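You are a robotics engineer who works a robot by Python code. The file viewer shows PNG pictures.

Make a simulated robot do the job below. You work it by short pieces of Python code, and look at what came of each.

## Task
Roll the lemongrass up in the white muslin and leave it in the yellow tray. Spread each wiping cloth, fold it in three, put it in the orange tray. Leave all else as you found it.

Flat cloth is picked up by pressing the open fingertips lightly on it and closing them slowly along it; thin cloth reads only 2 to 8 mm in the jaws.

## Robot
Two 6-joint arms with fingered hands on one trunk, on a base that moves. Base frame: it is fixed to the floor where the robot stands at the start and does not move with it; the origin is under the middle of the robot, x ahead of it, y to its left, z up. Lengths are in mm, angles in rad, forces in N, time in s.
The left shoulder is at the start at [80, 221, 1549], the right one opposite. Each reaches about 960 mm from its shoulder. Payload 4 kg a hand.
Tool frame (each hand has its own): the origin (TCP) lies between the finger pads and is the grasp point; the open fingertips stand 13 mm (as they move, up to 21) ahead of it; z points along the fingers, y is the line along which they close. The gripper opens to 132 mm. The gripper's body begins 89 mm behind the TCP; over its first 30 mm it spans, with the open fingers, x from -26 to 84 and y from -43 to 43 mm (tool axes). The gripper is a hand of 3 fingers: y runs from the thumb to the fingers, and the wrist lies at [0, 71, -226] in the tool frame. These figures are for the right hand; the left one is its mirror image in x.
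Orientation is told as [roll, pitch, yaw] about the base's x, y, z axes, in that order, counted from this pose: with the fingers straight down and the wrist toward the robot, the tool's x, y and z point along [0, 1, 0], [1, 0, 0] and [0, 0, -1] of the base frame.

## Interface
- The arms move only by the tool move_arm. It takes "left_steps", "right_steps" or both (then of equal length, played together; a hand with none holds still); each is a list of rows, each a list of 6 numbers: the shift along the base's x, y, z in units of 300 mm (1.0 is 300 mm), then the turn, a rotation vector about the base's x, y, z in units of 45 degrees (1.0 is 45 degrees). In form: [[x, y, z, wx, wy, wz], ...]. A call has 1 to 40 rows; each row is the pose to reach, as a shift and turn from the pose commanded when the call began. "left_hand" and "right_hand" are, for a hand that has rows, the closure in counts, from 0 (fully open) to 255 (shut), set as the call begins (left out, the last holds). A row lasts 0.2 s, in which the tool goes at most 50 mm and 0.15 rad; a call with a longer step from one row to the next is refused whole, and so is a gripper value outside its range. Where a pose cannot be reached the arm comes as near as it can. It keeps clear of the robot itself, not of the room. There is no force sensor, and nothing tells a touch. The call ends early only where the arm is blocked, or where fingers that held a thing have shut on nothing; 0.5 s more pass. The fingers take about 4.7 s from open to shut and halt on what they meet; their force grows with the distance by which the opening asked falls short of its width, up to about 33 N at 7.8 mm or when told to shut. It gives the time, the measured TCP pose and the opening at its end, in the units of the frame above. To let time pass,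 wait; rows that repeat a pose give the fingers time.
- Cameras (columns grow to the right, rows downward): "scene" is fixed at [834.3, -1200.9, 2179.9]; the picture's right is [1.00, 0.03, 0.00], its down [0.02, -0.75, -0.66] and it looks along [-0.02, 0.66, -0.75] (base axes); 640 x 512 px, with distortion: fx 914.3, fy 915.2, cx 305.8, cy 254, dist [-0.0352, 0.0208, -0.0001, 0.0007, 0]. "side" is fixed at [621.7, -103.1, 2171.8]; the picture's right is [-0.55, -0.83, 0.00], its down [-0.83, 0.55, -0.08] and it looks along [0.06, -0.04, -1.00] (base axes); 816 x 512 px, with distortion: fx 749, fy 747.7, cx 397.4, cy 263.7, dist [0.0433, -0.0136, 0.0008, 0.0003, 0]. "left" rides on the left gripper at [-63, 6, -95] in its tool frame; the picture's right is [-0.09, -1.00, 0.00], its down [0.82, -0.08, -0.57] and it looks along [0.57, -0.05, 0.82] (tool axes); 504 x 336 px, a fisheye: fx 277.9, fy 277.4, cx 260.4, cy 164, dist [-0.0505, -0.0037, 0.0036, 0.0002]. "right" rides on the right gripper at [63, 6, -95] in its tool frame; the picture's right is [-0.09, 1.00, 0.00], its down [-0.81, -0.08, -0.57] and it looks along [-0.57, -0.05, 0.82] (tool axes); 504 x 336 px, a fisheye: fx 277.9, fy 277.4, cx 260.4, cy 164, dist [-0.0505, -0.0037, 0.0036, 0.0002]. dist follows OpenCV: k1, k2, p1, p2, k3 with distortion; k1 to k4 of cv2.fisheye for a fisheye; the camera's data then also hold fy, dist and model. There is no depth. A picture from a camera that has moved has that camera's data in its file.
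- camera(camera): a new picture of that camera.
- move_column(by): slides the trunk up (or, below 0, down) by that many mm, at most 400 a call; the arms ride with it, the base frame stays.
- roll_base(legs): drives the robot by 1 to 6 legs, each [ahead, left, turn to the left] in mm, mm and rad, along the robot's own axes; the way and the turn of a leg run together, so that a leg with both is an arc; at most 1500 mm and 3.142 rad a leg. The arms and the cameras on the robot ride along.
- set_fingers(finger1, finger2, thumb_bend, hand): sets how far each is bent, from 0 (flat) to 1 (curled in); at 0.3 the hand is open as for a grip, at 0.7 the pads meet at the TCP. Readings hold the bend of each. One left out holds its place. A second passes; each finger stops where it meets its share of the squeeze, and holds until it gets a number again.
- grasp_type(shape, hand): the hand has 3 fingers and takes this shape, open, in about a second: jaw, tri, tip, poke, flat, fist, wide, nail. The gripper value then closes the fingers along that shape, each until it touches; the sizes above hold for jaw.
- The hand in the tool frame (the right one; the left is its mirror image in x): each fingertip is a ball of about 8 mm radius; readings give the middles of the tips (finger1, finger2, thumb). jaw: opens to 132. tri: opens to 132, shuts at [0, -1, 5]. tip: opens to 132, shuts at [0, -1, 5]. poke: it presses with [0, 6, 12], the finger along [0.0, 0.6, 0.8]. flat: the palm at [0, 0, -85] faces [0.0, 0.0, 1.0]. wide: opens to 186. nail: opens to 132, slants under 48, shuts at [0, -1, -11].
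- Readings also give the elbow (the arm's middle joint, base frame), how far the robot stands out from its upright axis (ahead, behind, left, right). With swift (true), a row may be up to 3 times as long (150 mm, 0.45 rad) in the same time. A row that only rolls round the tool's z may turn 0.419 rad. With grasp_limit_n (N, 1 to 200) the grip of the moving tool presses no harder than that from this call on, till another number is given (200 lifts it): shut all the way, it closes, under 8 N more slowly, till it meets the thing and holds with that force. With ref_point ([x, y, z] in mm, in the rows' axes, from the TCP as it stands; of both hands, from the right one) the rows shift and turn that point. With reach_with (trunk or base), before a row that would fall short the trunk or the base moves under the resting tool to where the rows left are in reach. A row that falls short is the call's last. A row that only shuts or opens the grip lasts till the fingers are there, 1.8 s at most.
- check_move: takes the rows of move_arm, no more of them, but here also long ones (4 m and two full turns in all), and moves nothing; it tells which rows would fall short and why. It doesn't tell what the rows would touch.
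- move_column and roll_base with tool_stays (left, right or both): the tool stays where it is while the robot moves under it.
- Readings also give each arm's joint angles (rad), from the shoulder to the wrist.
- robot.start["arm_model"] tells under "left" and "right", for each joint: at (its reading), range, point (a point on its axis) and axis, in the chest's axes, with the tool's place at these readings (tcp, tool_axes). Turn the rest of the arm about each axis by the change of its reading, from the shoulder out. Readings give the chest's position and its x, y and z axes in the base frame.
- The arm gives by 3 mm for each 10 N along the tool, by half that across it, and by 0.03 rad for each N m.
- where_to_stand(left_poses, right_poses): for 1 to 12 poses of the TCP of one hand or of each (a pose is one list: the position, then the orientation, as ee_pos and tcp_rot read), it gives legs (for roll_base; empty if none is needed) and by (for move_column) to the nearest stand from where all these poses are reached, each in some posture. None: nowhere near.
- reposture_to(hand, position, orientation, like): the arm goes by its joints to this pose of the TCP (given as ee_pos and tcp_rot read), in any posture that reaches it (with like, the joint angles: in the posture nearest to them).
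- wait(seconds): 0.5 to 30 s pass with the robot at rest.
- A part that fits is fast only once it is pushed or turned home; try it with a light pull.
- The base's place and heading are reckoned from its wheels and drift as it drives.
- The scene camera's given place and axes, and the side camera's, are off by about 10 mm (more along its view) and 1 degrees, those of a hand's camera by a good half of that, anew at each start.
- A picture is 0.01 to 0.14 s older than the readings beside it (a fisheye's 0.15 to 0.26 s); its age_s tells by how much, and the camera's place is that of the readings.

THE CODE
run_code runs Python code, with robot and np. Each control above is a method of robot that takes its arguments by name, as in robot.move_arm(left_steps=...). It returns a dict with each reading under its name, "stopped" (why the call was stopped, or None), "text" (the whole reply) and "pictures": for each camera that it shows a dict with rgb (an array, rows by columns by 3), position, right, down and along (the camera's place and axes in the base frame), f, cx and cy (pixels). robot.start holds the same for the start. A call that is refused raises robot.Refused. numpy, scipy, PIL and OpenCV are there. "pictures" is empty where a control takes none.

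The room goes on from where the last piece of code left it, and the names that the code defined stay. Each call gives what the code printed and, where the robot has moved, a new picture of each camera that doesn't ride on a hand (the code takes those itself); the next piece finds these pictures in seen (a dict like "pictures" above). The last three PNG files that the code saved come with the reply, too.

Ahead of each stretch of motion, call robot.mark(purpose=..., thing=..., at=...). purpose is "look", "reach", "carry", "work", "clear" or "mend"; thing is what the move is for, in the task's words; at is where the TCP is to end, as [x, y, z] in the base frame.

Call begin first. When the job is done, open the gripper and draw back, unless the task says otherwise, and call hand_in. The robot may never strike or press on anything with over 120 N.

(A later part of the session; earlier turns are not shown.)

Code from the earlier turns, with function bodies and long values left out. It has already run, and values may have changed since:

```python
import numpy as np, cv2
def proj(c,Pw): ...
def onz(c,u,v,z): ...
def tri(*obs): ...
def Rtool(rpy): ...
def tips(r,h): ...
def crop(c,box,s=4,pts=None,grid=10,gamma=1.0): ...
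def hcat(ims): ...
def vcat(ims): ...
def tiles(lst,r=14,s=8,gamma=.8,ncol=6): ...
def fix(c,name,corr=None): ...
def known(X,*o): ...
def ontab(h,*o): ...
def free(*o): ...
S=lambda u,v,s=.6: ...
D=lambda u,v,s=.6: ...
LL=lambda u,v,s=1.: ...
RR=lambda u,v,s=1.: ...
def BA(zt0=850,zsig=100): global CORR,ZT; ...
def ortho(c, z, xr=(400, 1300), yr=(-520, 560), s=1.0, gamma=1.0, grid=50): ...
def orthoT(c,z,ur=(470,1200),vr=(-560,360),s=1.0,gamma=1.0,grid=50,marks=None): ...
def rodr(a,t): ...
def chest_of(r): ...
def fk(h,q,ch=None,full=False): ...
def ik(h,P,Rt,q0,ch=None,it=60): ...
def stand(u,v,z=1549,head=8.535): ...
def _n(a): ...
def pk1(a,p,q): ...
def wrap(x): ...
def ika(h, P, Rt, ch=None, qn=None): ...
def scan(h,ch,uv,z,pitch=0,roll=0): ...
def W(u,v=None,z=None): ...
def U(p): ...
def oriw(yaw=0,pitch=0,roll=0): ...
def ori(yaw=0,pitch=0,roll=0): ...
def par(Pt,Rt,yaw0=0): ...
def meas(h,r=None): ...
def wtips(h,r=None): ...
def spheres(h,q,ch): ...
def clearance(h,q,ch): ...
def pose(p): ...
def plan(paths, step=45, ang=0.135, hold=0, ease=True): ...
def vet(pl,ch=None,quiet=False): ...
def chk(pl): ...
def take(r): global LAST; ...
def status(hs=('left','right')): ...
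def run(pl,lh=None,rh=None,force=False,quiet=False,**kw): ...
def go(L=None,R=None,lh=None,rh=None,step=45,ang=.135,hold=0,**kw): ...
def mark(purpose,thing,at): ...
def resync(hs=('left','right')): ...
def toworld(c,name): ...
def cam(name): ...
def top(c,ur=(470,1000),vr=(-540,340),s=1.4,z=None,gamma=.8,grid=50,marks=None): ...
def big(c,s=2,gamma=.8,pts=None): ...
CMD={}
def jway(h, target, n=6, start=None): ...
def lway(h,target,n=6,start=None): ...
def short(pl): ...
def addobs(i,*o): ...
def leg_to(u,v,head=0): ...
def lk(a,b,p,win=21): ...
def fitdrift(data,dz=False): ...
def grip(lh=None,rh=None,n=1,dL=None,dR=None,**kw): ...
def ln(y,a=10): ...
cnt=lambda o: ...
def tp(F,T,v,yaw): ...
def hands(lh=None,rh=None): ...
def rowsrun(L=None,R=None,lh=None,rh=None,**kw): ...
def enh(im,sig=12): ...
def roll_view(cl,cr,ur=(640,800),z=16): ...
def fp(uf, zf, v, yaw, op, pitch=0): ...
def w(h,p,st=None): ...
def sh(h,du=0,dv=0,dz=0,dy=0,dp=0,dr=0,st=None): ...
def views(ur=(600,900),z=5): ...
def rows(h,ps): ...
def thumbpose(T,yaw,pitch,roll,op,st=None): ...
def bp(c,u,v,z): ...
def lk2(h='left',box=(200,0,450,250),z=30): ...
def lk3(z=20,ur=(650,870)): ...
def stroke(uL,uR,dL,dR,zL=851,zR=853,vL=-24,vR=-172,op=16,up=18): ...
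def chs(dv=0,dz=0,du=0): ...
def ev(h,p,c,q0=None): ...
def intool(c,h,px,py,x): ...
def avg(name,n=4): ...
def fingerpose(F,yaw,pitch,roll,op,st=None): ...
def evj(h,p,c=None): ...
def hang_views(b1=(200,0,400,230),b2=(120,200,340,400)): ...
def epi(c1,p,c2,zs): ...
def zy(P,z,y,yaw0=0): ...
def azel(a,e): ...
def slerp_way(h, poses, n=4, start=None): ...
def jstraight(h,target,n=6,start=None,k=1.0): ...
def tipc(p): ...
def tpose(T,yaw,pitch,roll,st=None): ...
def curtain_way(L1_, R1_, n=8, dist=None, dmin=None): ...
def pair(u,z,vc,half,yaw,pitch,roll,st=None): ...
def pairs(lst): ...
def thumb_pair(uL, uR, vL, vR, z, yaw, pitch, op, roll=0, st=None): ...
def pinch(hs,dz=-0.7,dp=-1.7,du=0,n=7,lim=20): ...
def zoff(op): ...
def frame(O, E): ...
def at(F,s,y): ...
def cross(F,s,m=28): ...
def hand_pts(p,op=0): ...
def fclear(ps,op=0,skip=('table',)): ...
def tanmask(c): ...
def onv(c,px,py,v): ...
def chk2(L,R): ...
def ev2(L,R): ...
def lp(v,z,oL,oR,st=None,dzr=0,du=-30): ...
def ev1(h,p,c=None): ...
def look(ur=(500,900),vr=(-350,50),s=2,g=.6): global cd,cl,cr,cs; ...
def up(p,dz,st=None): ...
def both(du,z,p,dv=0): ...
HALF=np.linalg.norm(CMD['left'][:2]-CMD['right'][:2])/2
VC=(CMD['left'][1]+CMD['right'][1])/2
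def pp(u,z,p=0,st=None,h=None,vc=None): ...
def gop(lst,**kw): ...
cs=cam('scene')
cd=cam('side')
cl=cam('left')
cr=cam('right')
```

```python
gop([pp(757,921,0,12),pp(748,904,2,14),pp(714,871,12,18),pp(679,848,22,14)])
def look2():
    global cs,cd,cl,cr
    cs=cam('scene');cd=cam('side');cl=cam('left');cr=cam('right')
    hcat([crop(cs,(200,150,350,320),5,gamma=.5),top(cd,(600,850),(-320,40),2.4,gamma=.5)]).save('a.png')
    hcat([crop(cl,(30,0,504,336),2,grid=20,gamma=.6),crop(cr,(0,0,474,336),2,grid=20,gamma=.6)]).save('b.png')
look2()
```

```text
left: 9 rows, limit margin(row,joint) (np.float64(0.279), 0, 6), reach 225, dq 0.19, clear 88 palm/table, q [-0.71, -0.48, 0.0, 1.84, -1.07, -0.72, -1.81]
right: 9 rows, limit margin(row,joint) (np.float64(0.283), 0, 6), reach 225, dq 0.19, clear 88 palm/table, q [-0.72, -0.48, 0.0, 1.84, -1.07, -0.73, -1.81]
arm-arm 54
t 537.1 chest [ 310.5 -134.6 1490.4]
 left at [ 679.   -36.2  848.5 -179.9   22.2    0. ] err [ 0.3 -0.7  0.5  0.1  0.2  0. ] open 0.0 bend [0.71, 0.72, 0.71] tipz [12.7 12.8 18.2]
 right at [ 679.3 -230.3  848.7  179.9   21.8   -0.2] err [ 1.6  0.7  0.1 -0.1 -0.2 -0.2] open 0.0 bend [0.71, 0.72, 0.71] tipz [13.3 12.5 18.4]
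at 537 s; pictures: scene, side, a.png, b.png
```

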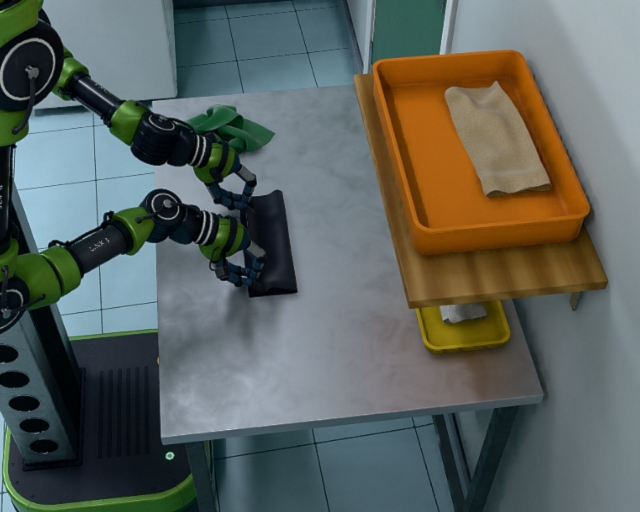

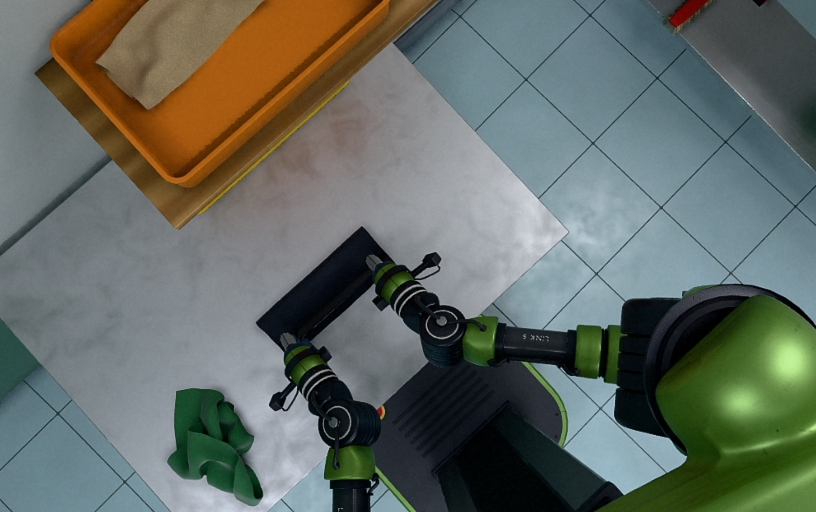

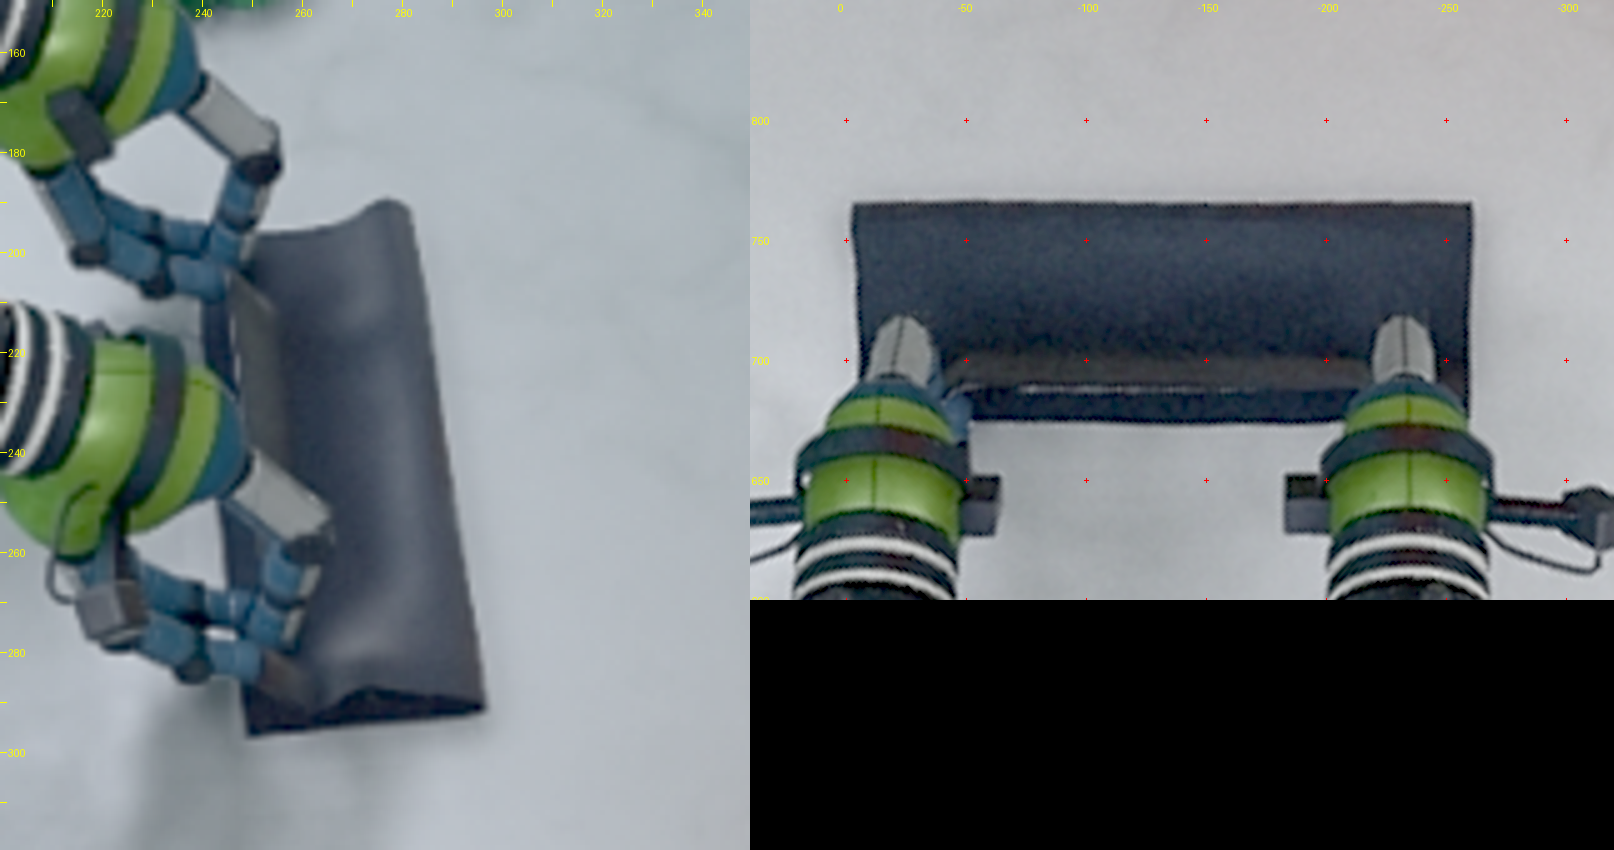

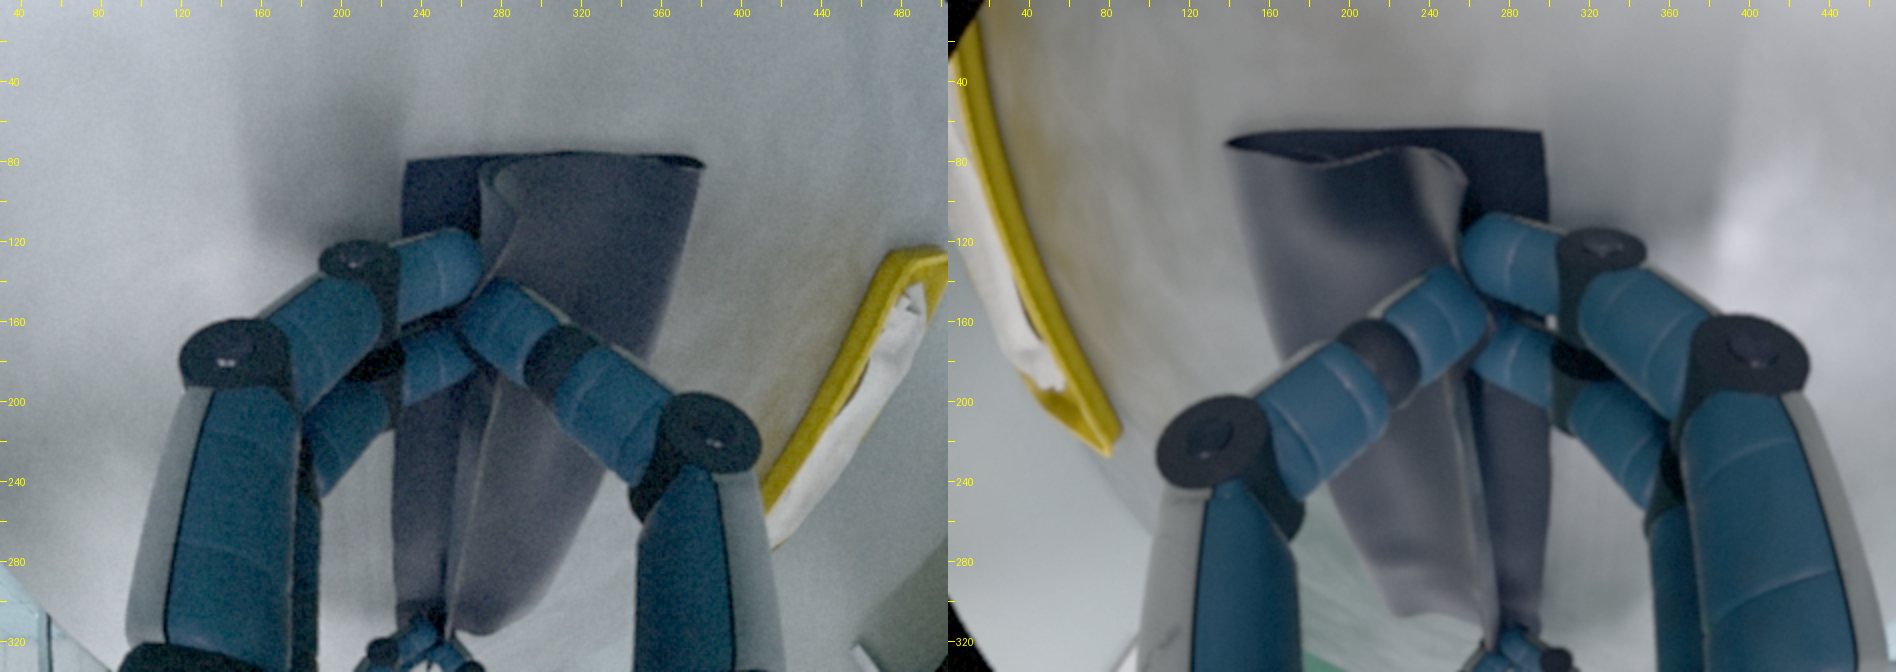

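```python
mark('clear','navy wiping cloth',pp(661,848)[1])
pl=plan({'left':[pp(670,847.5,18)[0],pp(661,848,14)[0]],'right':[pp(670,847.5,18)[1],pp(661,848,14)[1]]},step=3.2,ang=.05);print(len(pl['left']))
run(pl,lh=cnt(36),rh=cnt(36))
look2()
```

```text
6
left: 6 rows, limit margin(row,joint) (np.float64(0.674), 0, 1), reach 226, dq 0.04, clear 88 palm/table, q [-0.68, -0.48, 0.0, 1.89, -0.81, -0.78, -2.06]
right: 6 rows, limit margin(row,joint) (np.float64(0.676), 0, 1), reach 226, dq 0.04, clear 89 palm/table, q [-0.69, -0.47, 0.0, 1.89, -0.81, -0.79, -2.05]
arm-arm 76
t 539.5 chest [ 310.2 -134.7 1490.4]
 left at [ 660.9  -36.   847.8 -179.9   14.3   -0.1] err [ 0.2 -0.4 -0.2  0.1  0.3 -0.1] open 36.1 bend [0.59, 0.59, 0.59] tipz [ 5.7  5.9 20.9]
 right at [ 660.3 -231.6  847.3  179.8   14.    -0.1] err [ 0.6 -0.6 -1.3 -0.2 -0.  -0.1] open 37.0 bend [0.59, 0.59, 0.59] tipz [ 6.6  6.1 20.6]
at 540 s; pictures: scene, side, a.png, b.png
```

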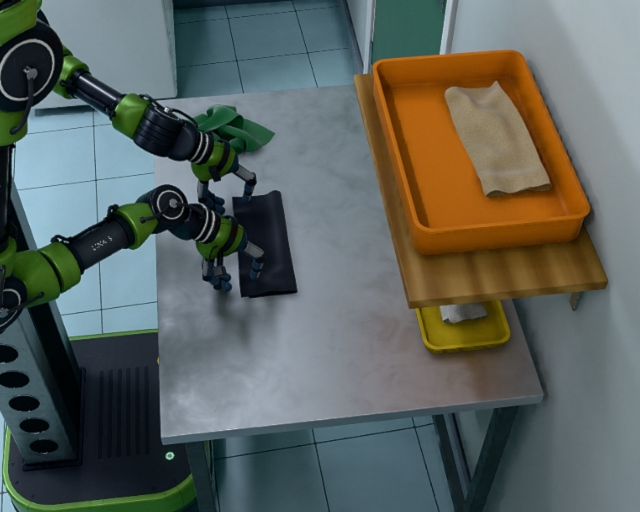

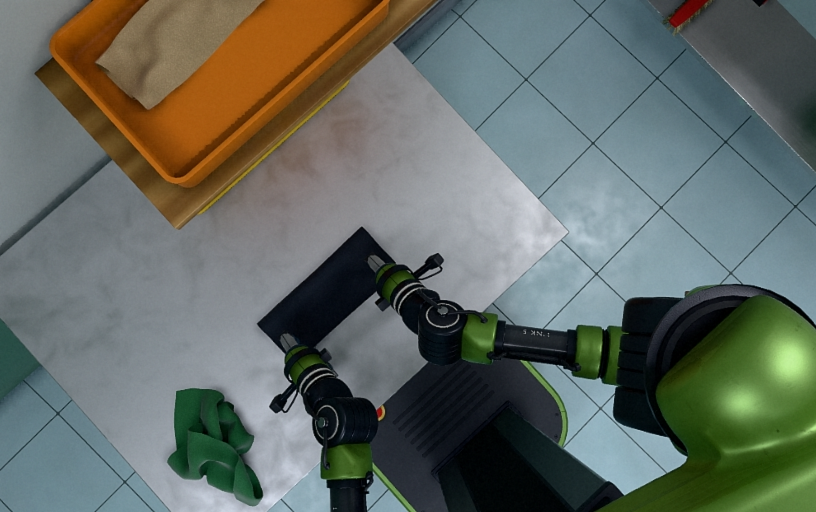

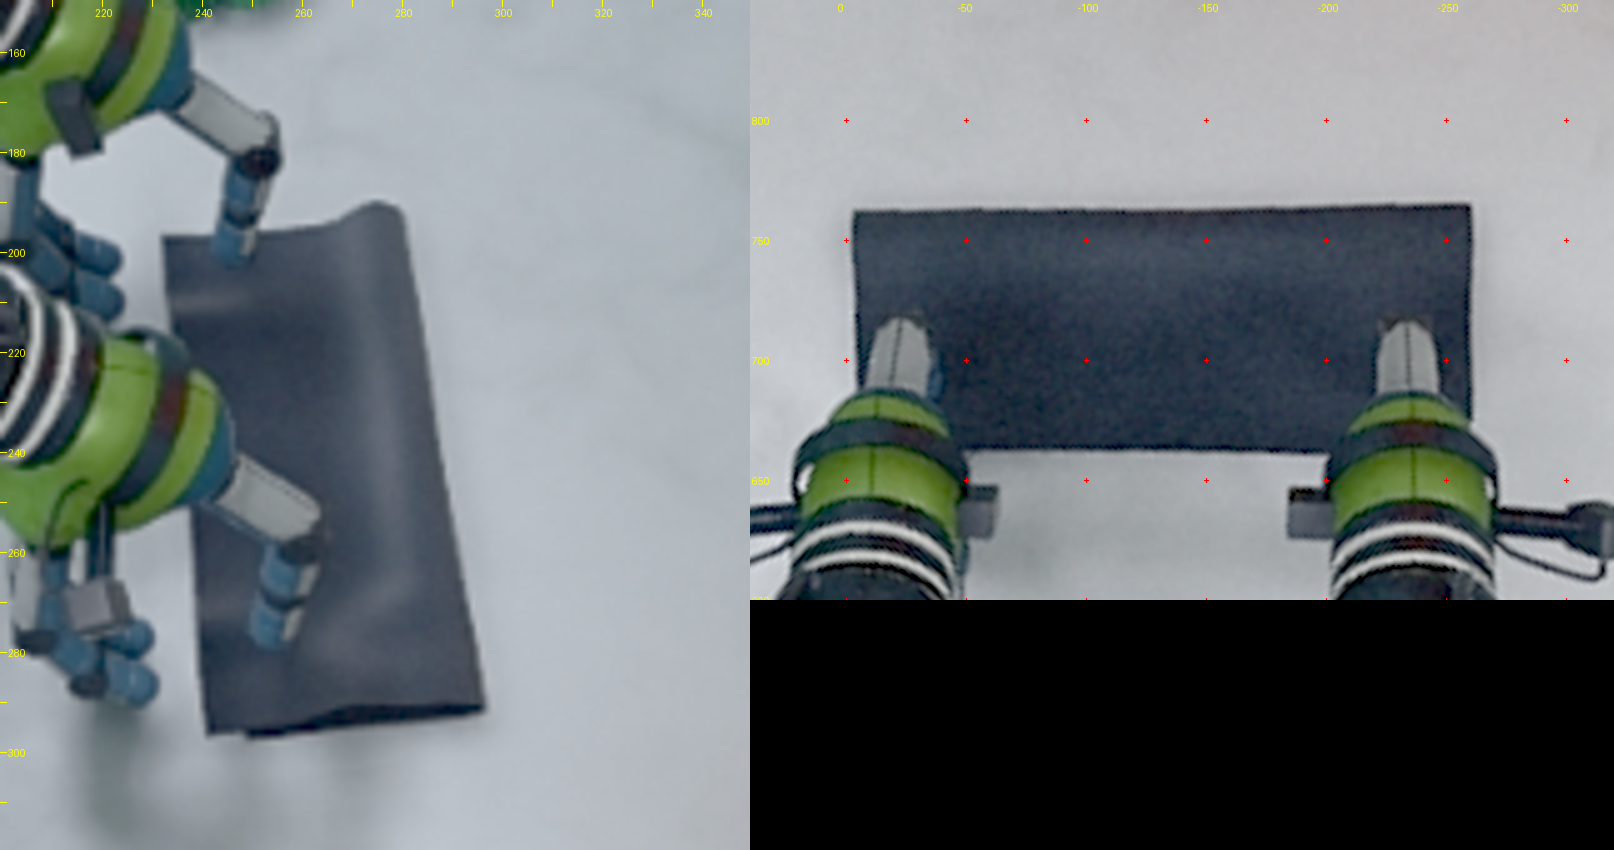

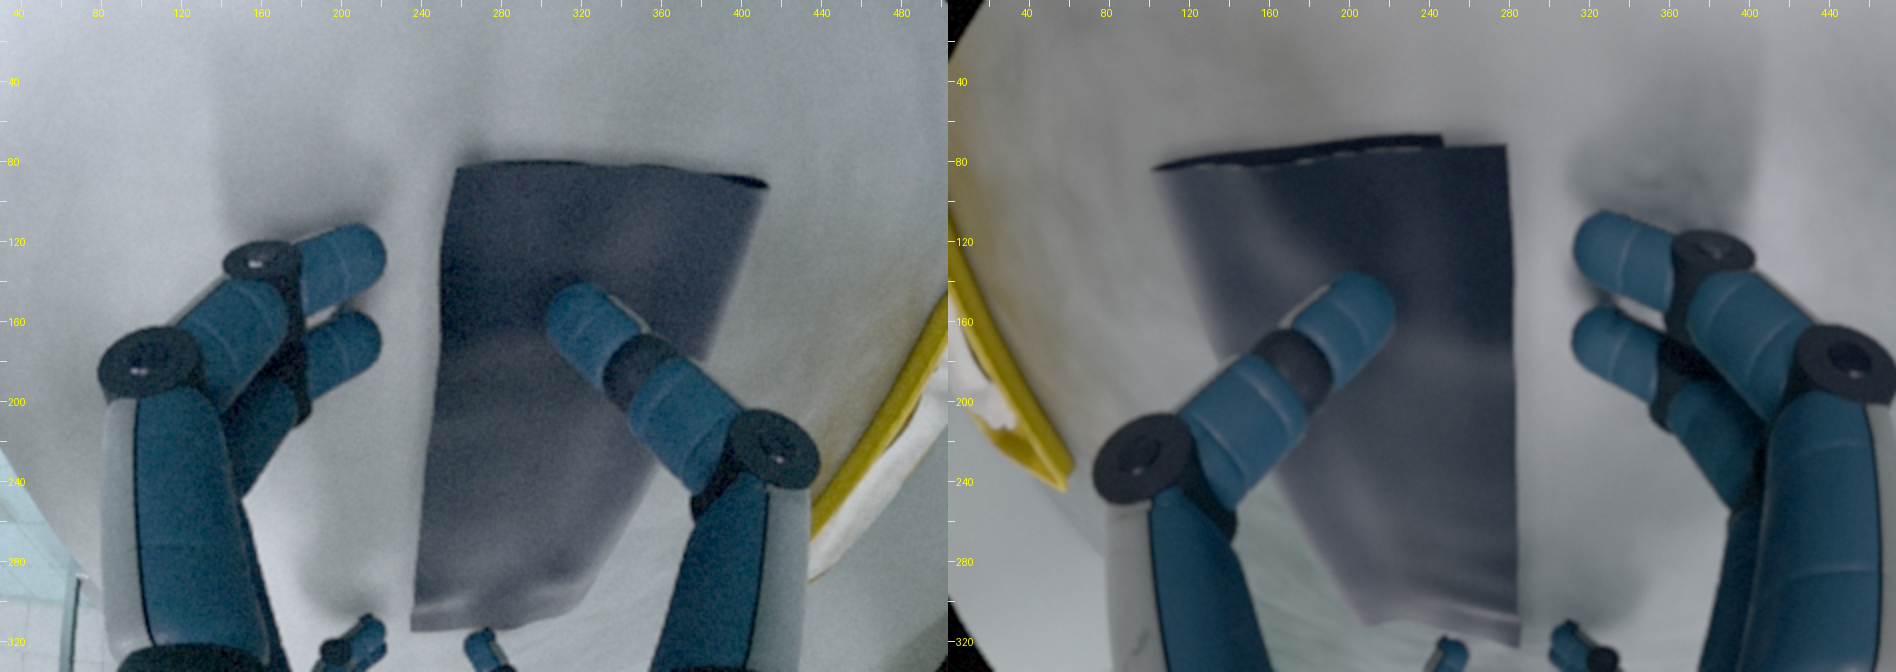

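```python
R0=(711,-223,835.5,90,0,.8);L0=(712,-41,834.5,-90,0,-.8)
for Lh in [(712,-20,875,-95,10,-30),(712,-30,872,-100,10,-35),(712,-10,875,-110,10,-25)]: print('hover',Lh,chk2(Lh,R0))
for o in [(90,10,30),(92,15,30),(92,10,35),(95,0,35)]: print('R rolled',o,chk2(L0,tpose((712,-215,842),*o)))
def pk(u,z,vc,half,yaw,pitch,roll,st=None,dyl=0,drl=0):
    return tpose((u,vc+half,z),-yaw-dyl,pitch,-roll-drl,st),tpose((u,vc-half,z),yaw,pitch,roll,st)
def ev2c(L,R,ch):
    ql,ml,rl=ika('left',*pose(np.array(L[:6])),ch);qr,mr,rr=ika('right',*pose(np.array(R[:6])),ch)
    d=min(np.linalg.norm(a[0]-b[0])-a[1]-b[1] for a in spheres('left',ql,ch) for b in spheres('right',qr,ch))
    c=min(clearance('left',ql,ch),clearance('right',qr,ch))
    return f"L {evj('left',np.array(L[:6]),ch)} r{rl:.0f}  R {evj('right',np.array(R[:6]),ch)} r{rr:.0f} gap {d:.0f} clr {c[0]:.0f} {c[1]}"
for dz in (70,95):
    ch=chs(dz=dz);print(dz)
    for a in [(712,845,-132,83,92,10,22),(740,1000,-170,83,100,18,22),(800,1180,-230,83,112,30,22),(810,1300,-260,83,112,32,22),(900,1310,-275,83,108,28,22),(975,1290,-280,83,100,20,22),(975,1180,-280,83,92,8,22),(975,1180,-280,83,92,16,22),(975,1180,-280,83,100,16,22),(975,1180,-280,83,92,22,22)]:
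        print(a,ev2c(*pk(*a),ch))
```

```text
hover (712, -20, 875, -95, 10, -30) L 0.55/5 r238  R 0.14/5 r146 gap 62 clr 84
hover (712, -30, 872, -100, 10, -35) L 0.66/5 r234  R 0.14/5 r146 gap 70 clr 84
hover (712, -10, 875, -110, 10, -25) L 0.65/3 r246  R 0.14/5 r146 gap 60 clr 84
R rolled (90, 10, 30) L 0.15/5 r147  R 0.55/5 r207 gap 31 clr 77
R rolled (92, 15, 30) L 0.15/5 r147  R 0.66/5 r215 gap 38 clr 75
R rolled (92, 10, 35) L 0.15/5 r147  R 0.63/5 r207 gap 49 clr 72
R rolled (95, 0, 35) L 0.15/5 r147  R 0.49/5 r188 gap 45 clr 73
70
(712, 845, -132, 83, 92, 10, 22) L 0.66/5 r152  R 0.66/5 r151 gap 69 clr 87 palm/table
(740, 1000, -170, 83, 100, 18, 22) L 0.41/5 r263  R 0.51/5 r282 gap 66 clr 141 palm/shelf
(800, 1180, -230, 83, 112, 30, 22) L 0.23/5 r326  R 0.17/3 r388 gap 63 clr 126 palm/o_front
(810, 1300, -260, 83, 112, 32, 22) L -0.01/5 r344  R 0.03/3 r434 gap 60 clr 186 palm/o_front
(900, 1310, -275, 83, 108, 28, 22) L 0.01/5 r254  R 0.07/5 r332 gap 61 clr 148 palm/o_front
(975, 1290, -280, 83, 100, 20, 22) L 0.00/5 r156  R 0.05/5 r220 gap 62 clr 118 cam/o_front
(975, 1180, -280, 83, 92, 8, 22) L 0.04/5 r91  R 0.08/5 r147 gap 65 clr 28 cam/o_front
(975, 1180, -280, 83, 92, 16, 22) L 0.10/5 r117  R 0.16/5 r176 gap 64 clr 22 palm/o_front
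(975, 1180, -280, 83, 100, 16, 22) L 0.17/5 r124  R 0.24/5 r184 gap 65 clr 19 cam/o_front
(975, 1180, -280, 83, 92, 22, 22) L 0.15/5 r134  R 0.23/5 r196 gap 62 clr 15 palm/o_front
95
(712, 845, -132, 83, 92, 10, 22) L 0.73/5 r131  R 0.73/5 r130 gap 70 clr 87 palm/table
(740, 1000, -170, 83, 100, 18, 22) L 0.47/5 r245  R 0.58/5 r262 gap 67 clr 141 palm/shelf
(800, 1180, -230, 83, 112, 30, 22) L 0.29/5 r314  R 0.21/3 r374 gap 64 clr 126 palm/o_front
(810, 1300, -260, 83, 112, 32, 22) L 0.04/5 r339  R 0.05/3 r427 gap 61 clr 186 palm/o_front
(900, 1310, -275, 83, 108, 28, 22) L 0.05/5 r251  R 0.13/5 r328 gap 61 clr 148 palm/o_front
(975, 1290, -280, 83, 100, 20, 22) L 0.05/5 r153  R 0.10/5 r217 gap 63 clr 118 cam/o_front
(975, 1180, -280, 83, 92, 8, 22) L 0.10/5 r85  R 0.14/5 r140 gap 66 clr 28 cam/o_front
(975, 1180, -280, 83, 92, 16, 22) L 0.15/5 r110  R 0.22/5 r169 gap 64 clr 22 palm/o_front
(975, 1180, -280, 83, 100, 16, 22) L 0.23/5 r117  R 0.30/5 r176 gap 65 clr 19 cam/o_front
(975, 1180, -280, 83, 92, 22, 22) L 0.21/5 r127  R 0.29/5 r188 gap 62 clr 15 palm/o_front
at 540 s; pictures: none, as the robot has not moved
```

```python
wl=[sh('left',2,2,20,3,-2,0),(690,-25,880,-135,10,-18),(712,-30,874,-100,8,-32)]
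wr=[sh('right',2,0,20,-3,-2,0),(692,-226,878,135,5,3),up(R0,22)]
pl=plan({'left':wl,'right':wr});assert not short(pl)
mark('reach','folded navy cloth (right end)',R0);run(pl,lh=cnt(34),rh=cnt(34))
look2()
hcat([top(cl,(620,800),(-120,40),4,z=ZT+4,gamma=.6,grid=20),top(cr,(620,800),(-310,-150),4,z=ZT+4,gamma=.6,grid=20)]).save('c.png')
```

```text
left: 13 rows, limit margin(row,joint) (np.float64(0.579), 4, 3), reach 234, dq 0.08, clear 103 palm/table, q [-0.2, -0.25, 0.0, 1.87, -0.18, -1.42, -1.46]
right: 13 rows, limit margin(row,joint) (np.float64(0.086), 12, 5), reach 162, dq 0.10, clear 106 palm/table, q [-0.55, 0.0, 0.0, 1.58, -0.61, -1.92, -1.14]
arm-arm 49
t 542.9 chest [ 311.2 -134.3 1490.3]
 left at [ 713.   -29.8  874.  -100.1    8.1  -32. ] err [ 1.   0.2  0.  -0.1  0.1 -0. ] open 33.6 bend [0.6, 0.6, 0.6] tipz [49.  54.  26.8]
 right at [ 712.1 -223.   856.9   89.8   -0.2    0.8] err [ 1.1  0.  -0.6 -0.2 -0.2  0. ] open 35.2 bend [0.6, 0.6, 0.59] tipz [22.1 22.7 22.9]
at 543 s; pictures: scene, side, a.png, b.png, c.png
```

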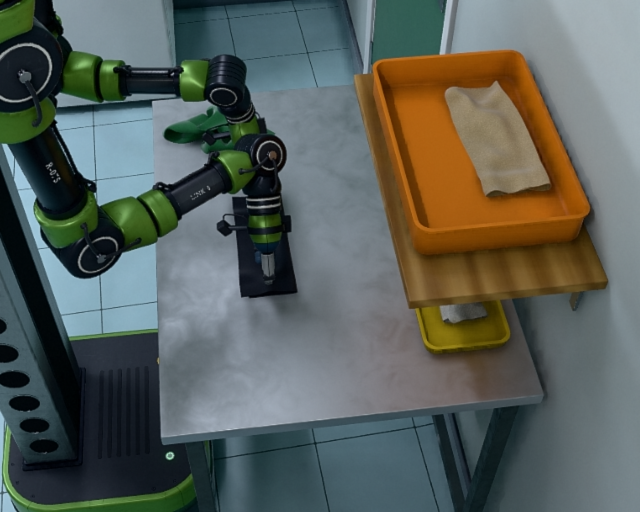

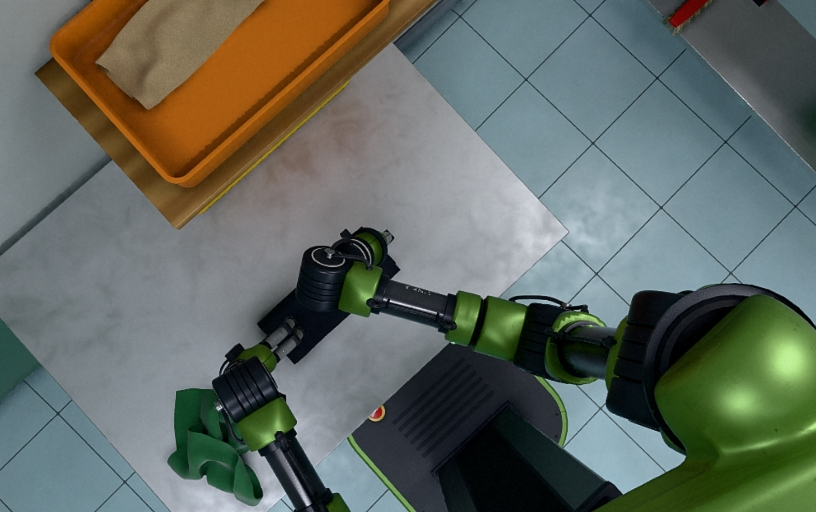

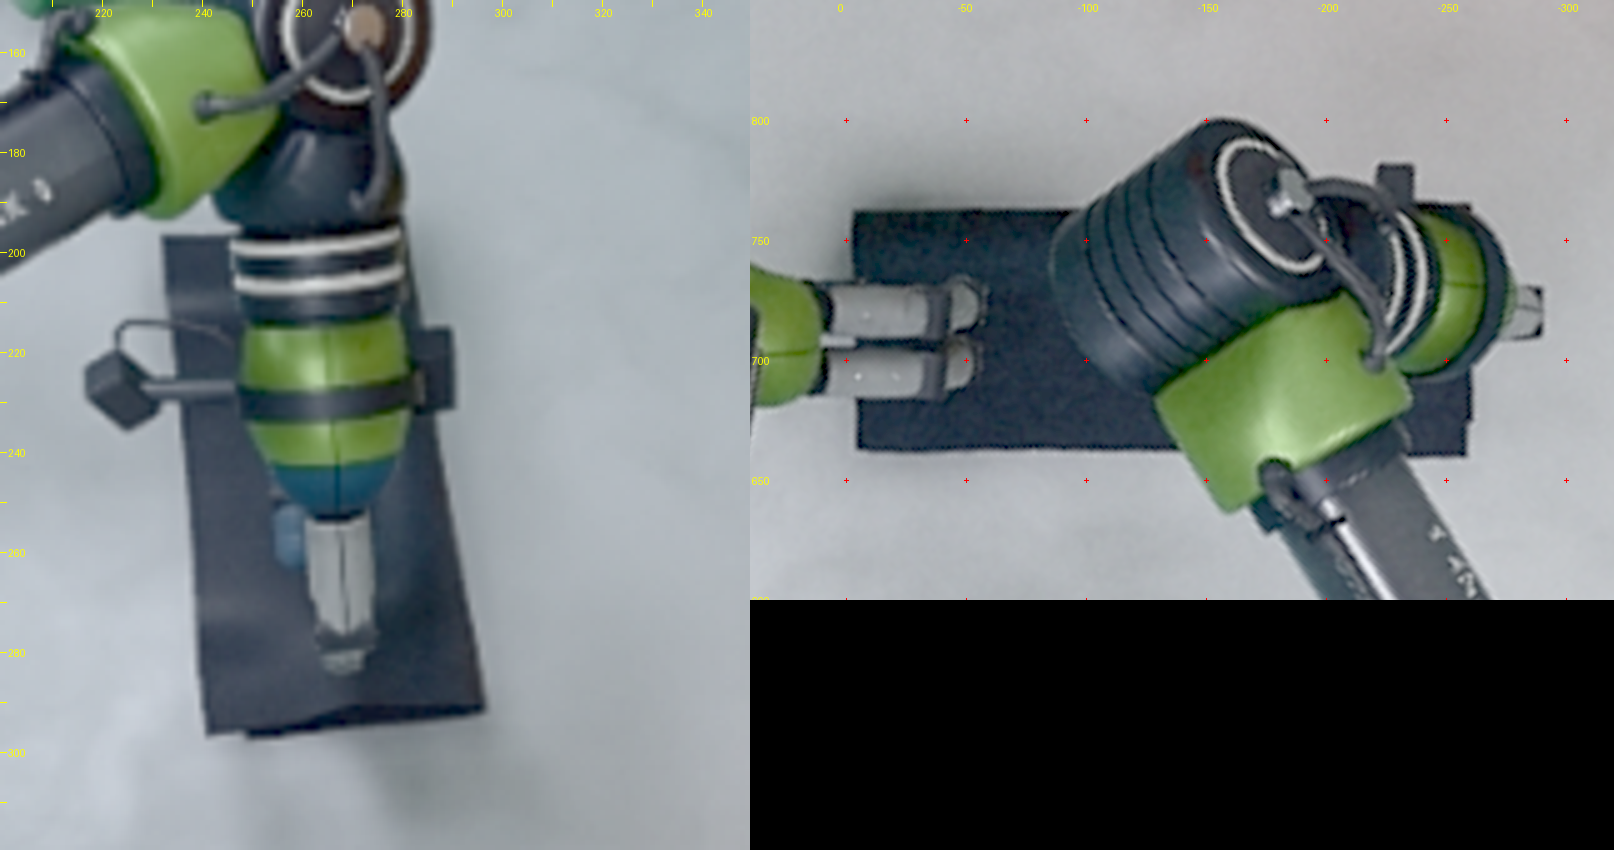

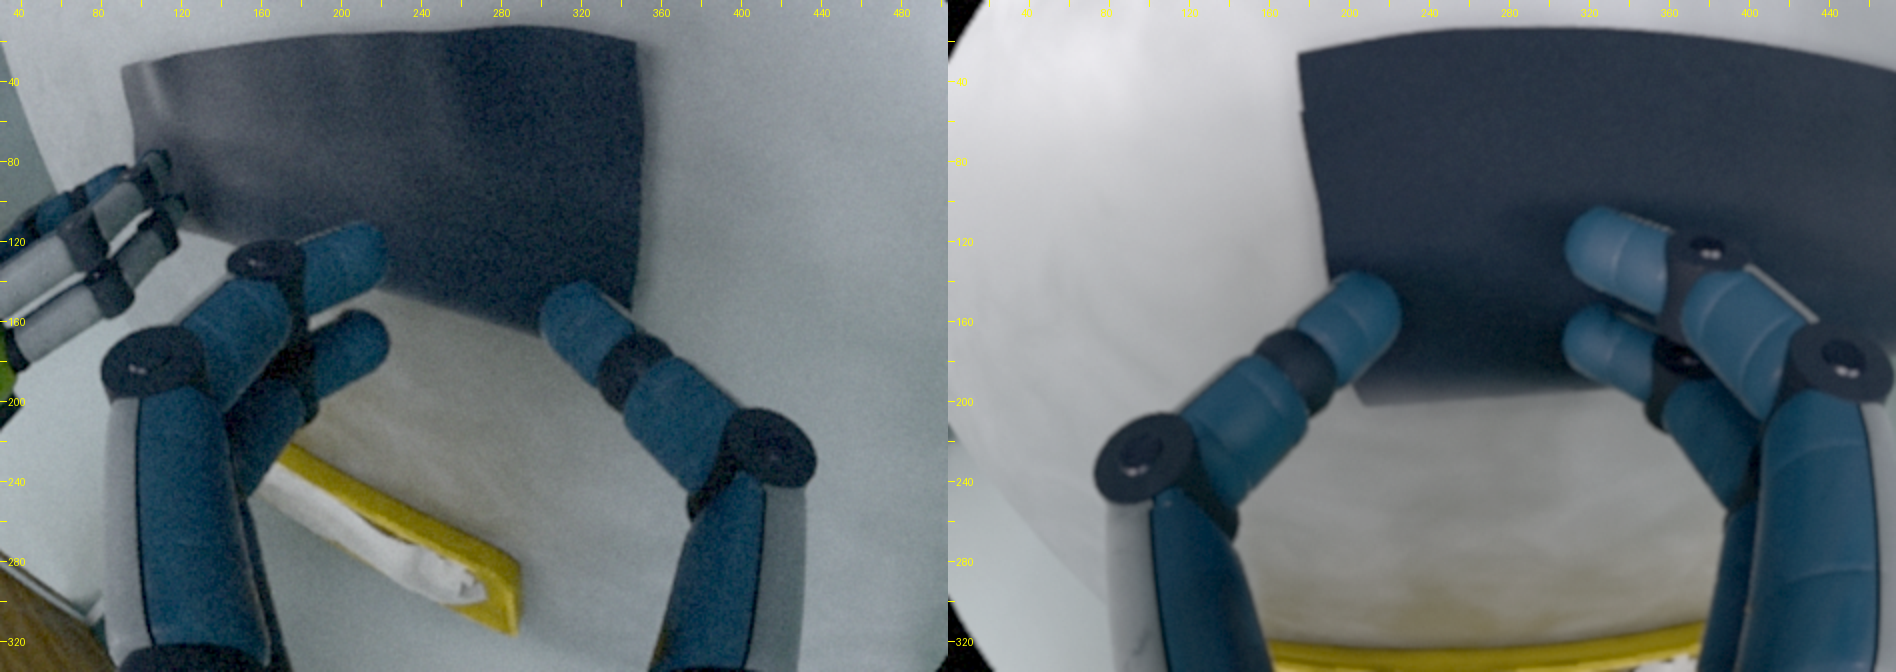

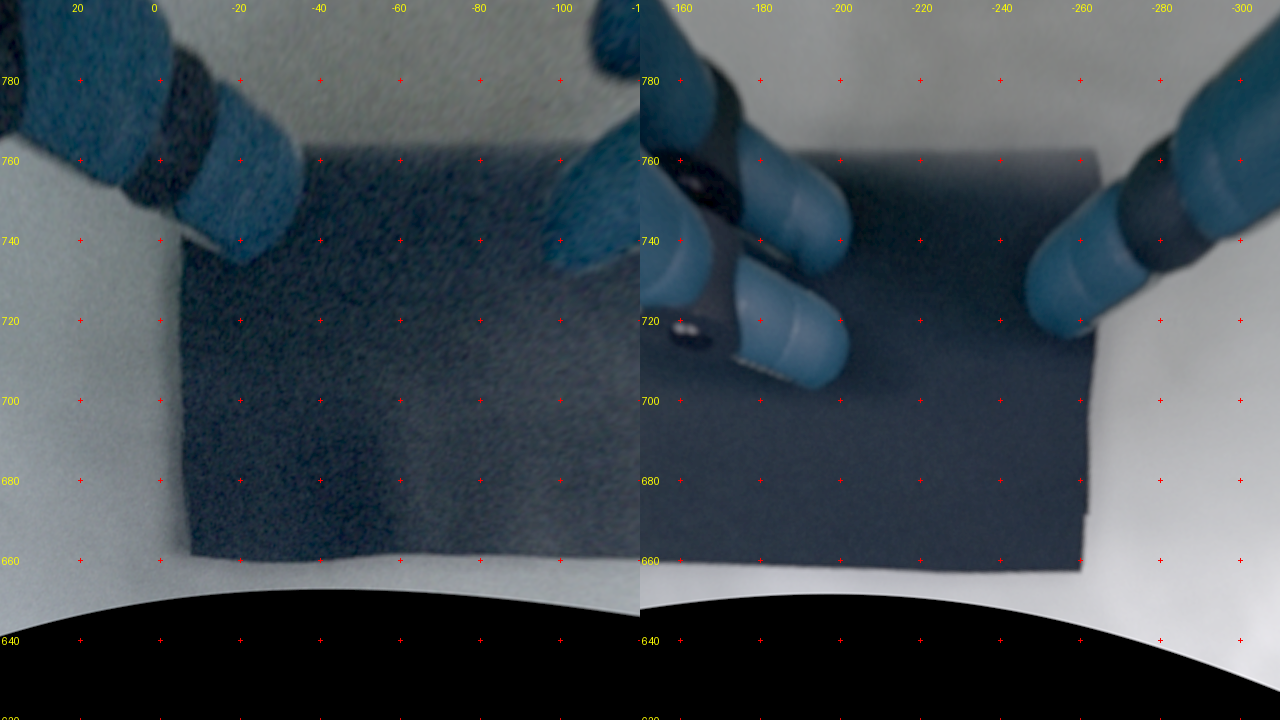

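```python
R0=(710.5,-225,834.6,90,0,.8)
go(R=[up(R0,8,14),up(R0,0,5)])
```

```text
right: 3 rows, limit margin(row,joint) (np.float64(0.117), 0, 5), reach 147, dq 0.02, clear 83 palm/table, q [-0.55, 0.01, 0.0, 1.51, -0.6, -1.86, -1.1]
t 544.0 chest [ 310.2 -134.2 1490.5]
 right at [ 711.9 -225.1  836.9   89.8   -0.1    0.6] err [ 1.4 -0.1  2.3 -0.2 -0.1 -0.2] open 35.6 bend [0.6, 0.6, 0.59] tipz [2.  2.7 2.9]
at 544 s; pictures: scene, side
```

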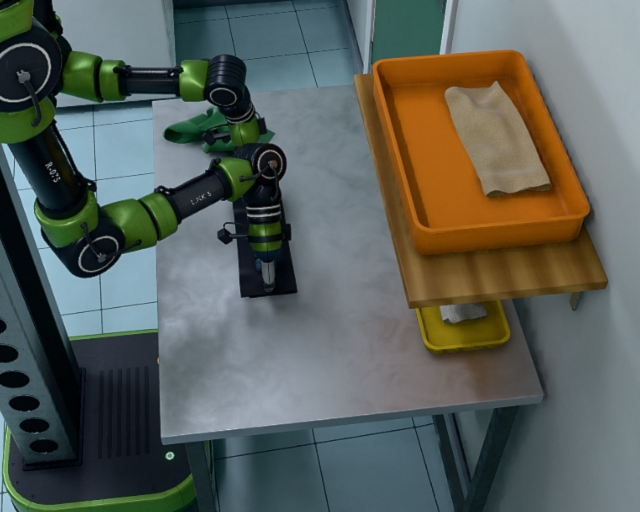

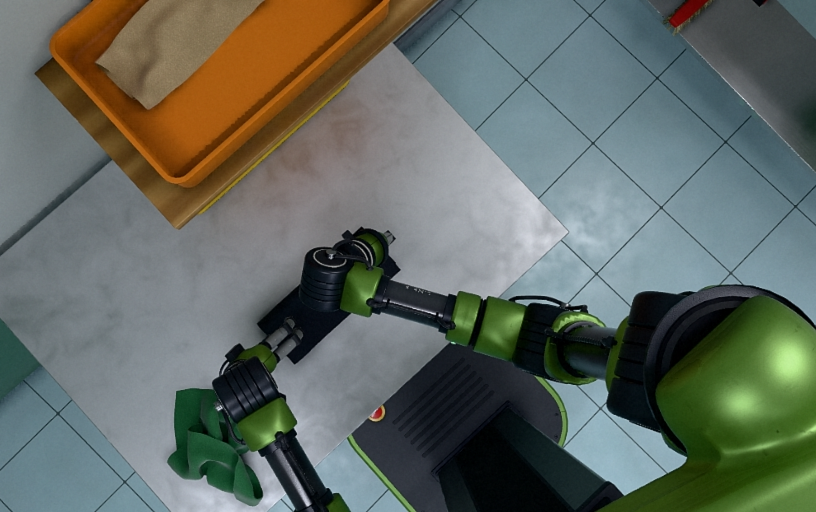

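```python
def pinch_along(h,dv=8,n=8,lim=20,dz=-.3):
    sg=1 if h=='right' else -1;a=CMD[h].copy();a[2]+=dz;a[5]+=.6*sg
    pl={h:np.array([a+np.r_[0,sg*dv*min(1,(i+1)/(n-2)),0,0,0,0] for i in range(n)])}
    return run(pl,**{('rh' if h=='right' else 'lh'):255},grasp_limit_n=lim)
pinch_along('right');look2()
```

```text
right: 8 rows, limit margin(row,joint) (np.float64(0.142), 5, 5), reach 145, dq 0.00, clear 82 palm/table, q [-0.56, 0.02, 0.0, 1.5, -0.58, -1.86, -1.09]
t 546.2 chest [ 310.4 -133.7 1490.3]
 right at [ 713.1 -216.2  837.3   89.8    0.2    1.5] err [ 2.6  0.8  3.  -0.2  0.2  0.1] open 4.1 bend [0.72, 0.72, 0.64] tipz [1.8 2.6 3.8]
at 547 s; pictures: scene, side, a.png, b.png
```

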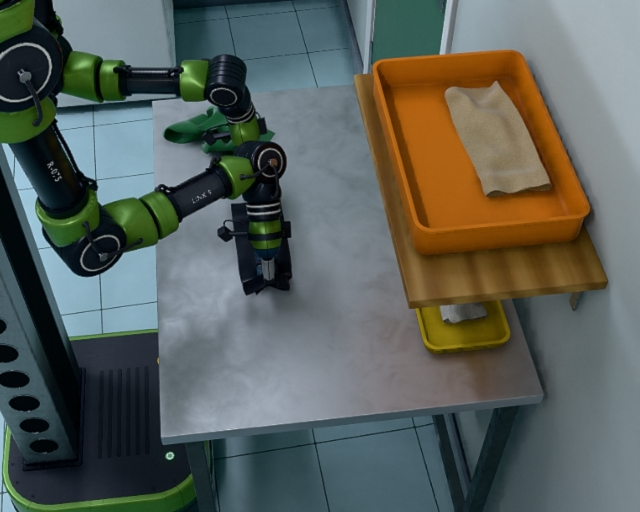

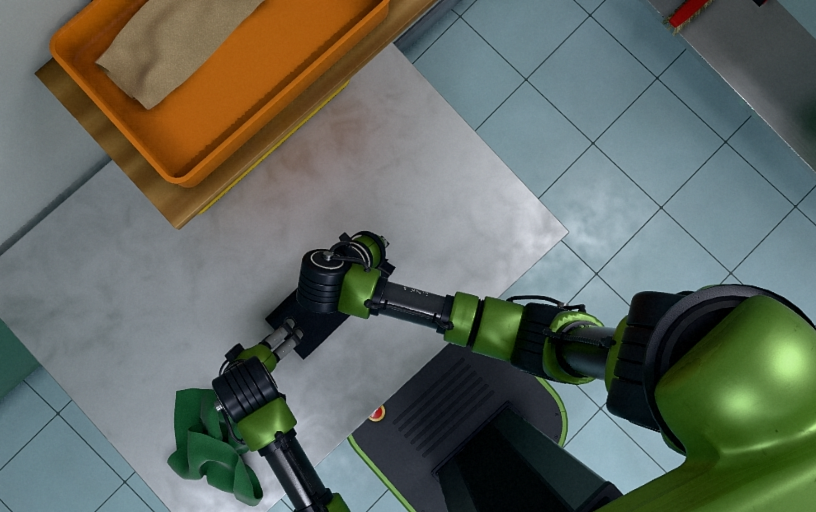

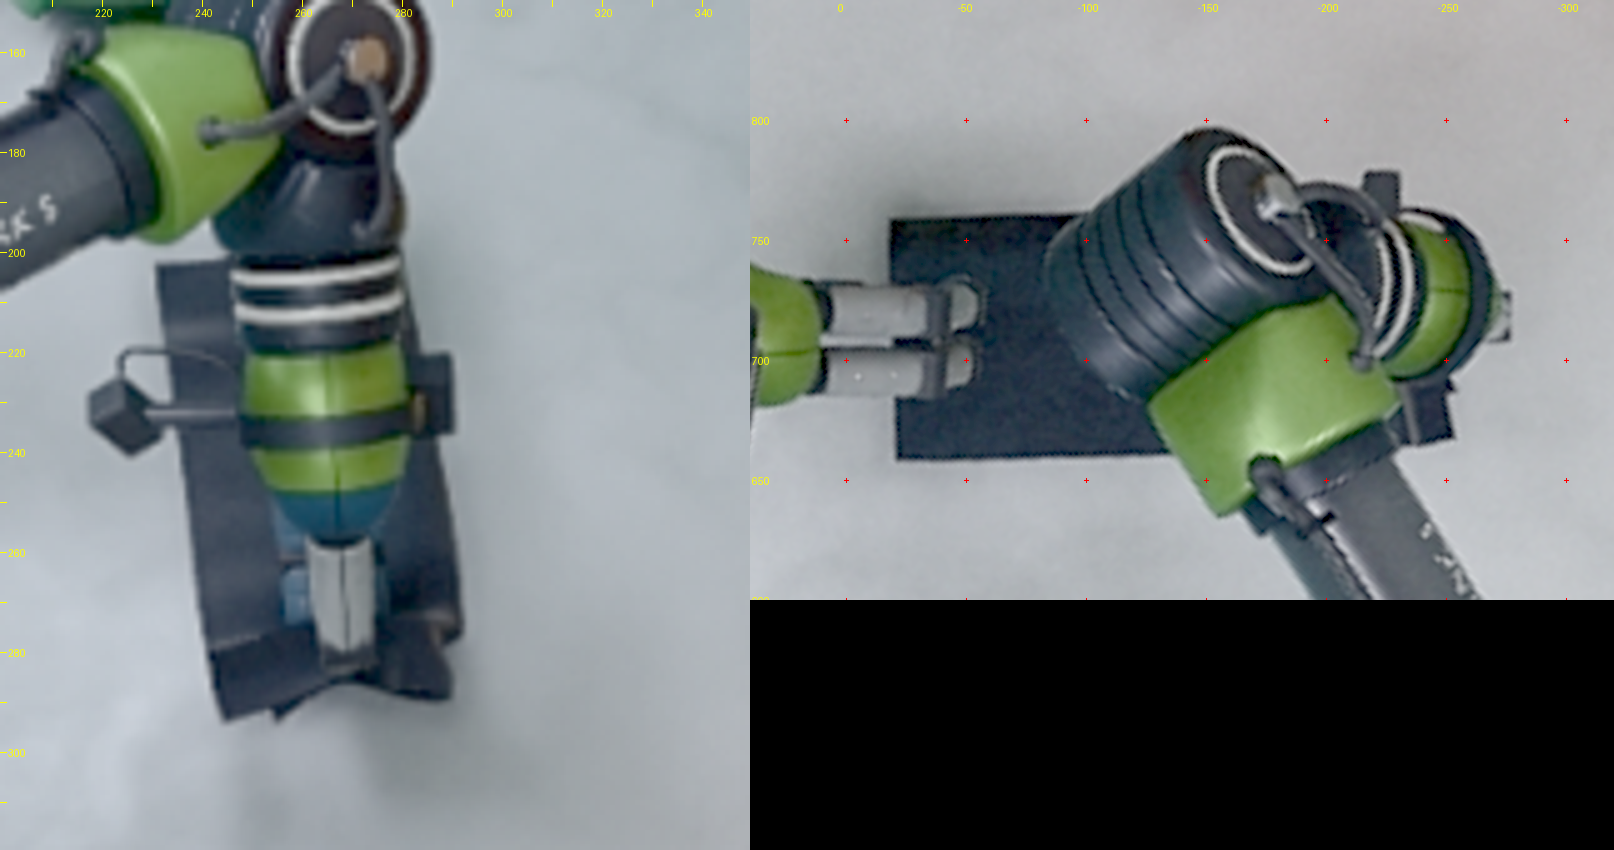

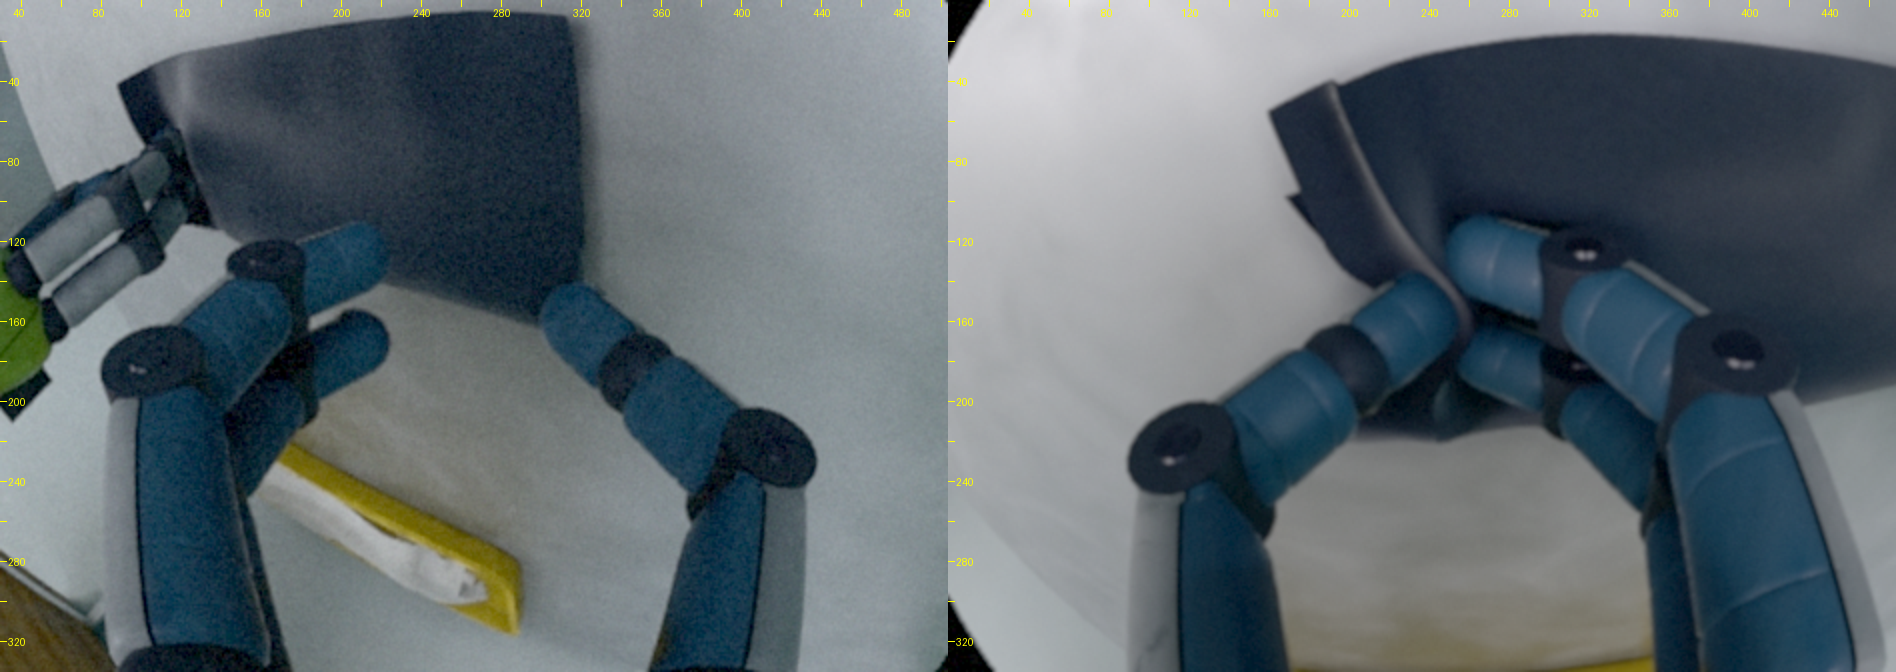

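```python
L0=(709,-55,833.6,-90,0,-.8)
wr=[tpose((711,-218,836),91,5,16),tpose((711,-219,838),92,10,34),tpose((711,-219,838),92,10,35)]
wl=[(712,-34,873,-98,7,-28),(711,-48,864,-93,3,-12),up(L0,22)]
pl=plan({'left':wl,'right':wr});assert not short(pl)
mark('reach','folded navy cloth (left end)',L0);run(pl)
look2()
top(cl,(620,800),(-160,40),4,z=ZT+4,gamma=.6,grid=20).save('c.png')
```

```text
left: 7 rows, limit margin(row,joint) (np.float64(0.074), 6, 5), reach 159, dq 0.11, clear 104 palm/table, q [-0.57, 0.01, 0.0, 1.57, -0.6, -1.93, -1.11]
right: 7 rows, limit margin(row,joint) (np.float64(0.225), 0, 5), reach 167, dq 0.11, clear 68 palm/table, q [-0.22, -0.24, 0.0, 1.76, -0.13, -1.37, -1.31]
arm-arm 38
t 548.6 chest [ 311.3 -135.5 1490.3]
 left at [710.4 -55.4 855.6 -90.2   0.3  -0.7] err [ 1.4 -0.4  0.  -0.2  0.3  0.1] open 33.6 bend [0.6, 0.6, 0.6] tipz [20.5 19.9 20.7]
 right at [ 711.6 -222.8  842.1   92.     9.9   35.1] err [ 1.4 -0.9  0.1  0.  -0.1  0.1] open 3.2 bend [0.73, 0.73, 0.66] tipz [ 7.1 11.5  4. ]
at 549 s; pictures: scene, side, a.png, b.png, c.png
```

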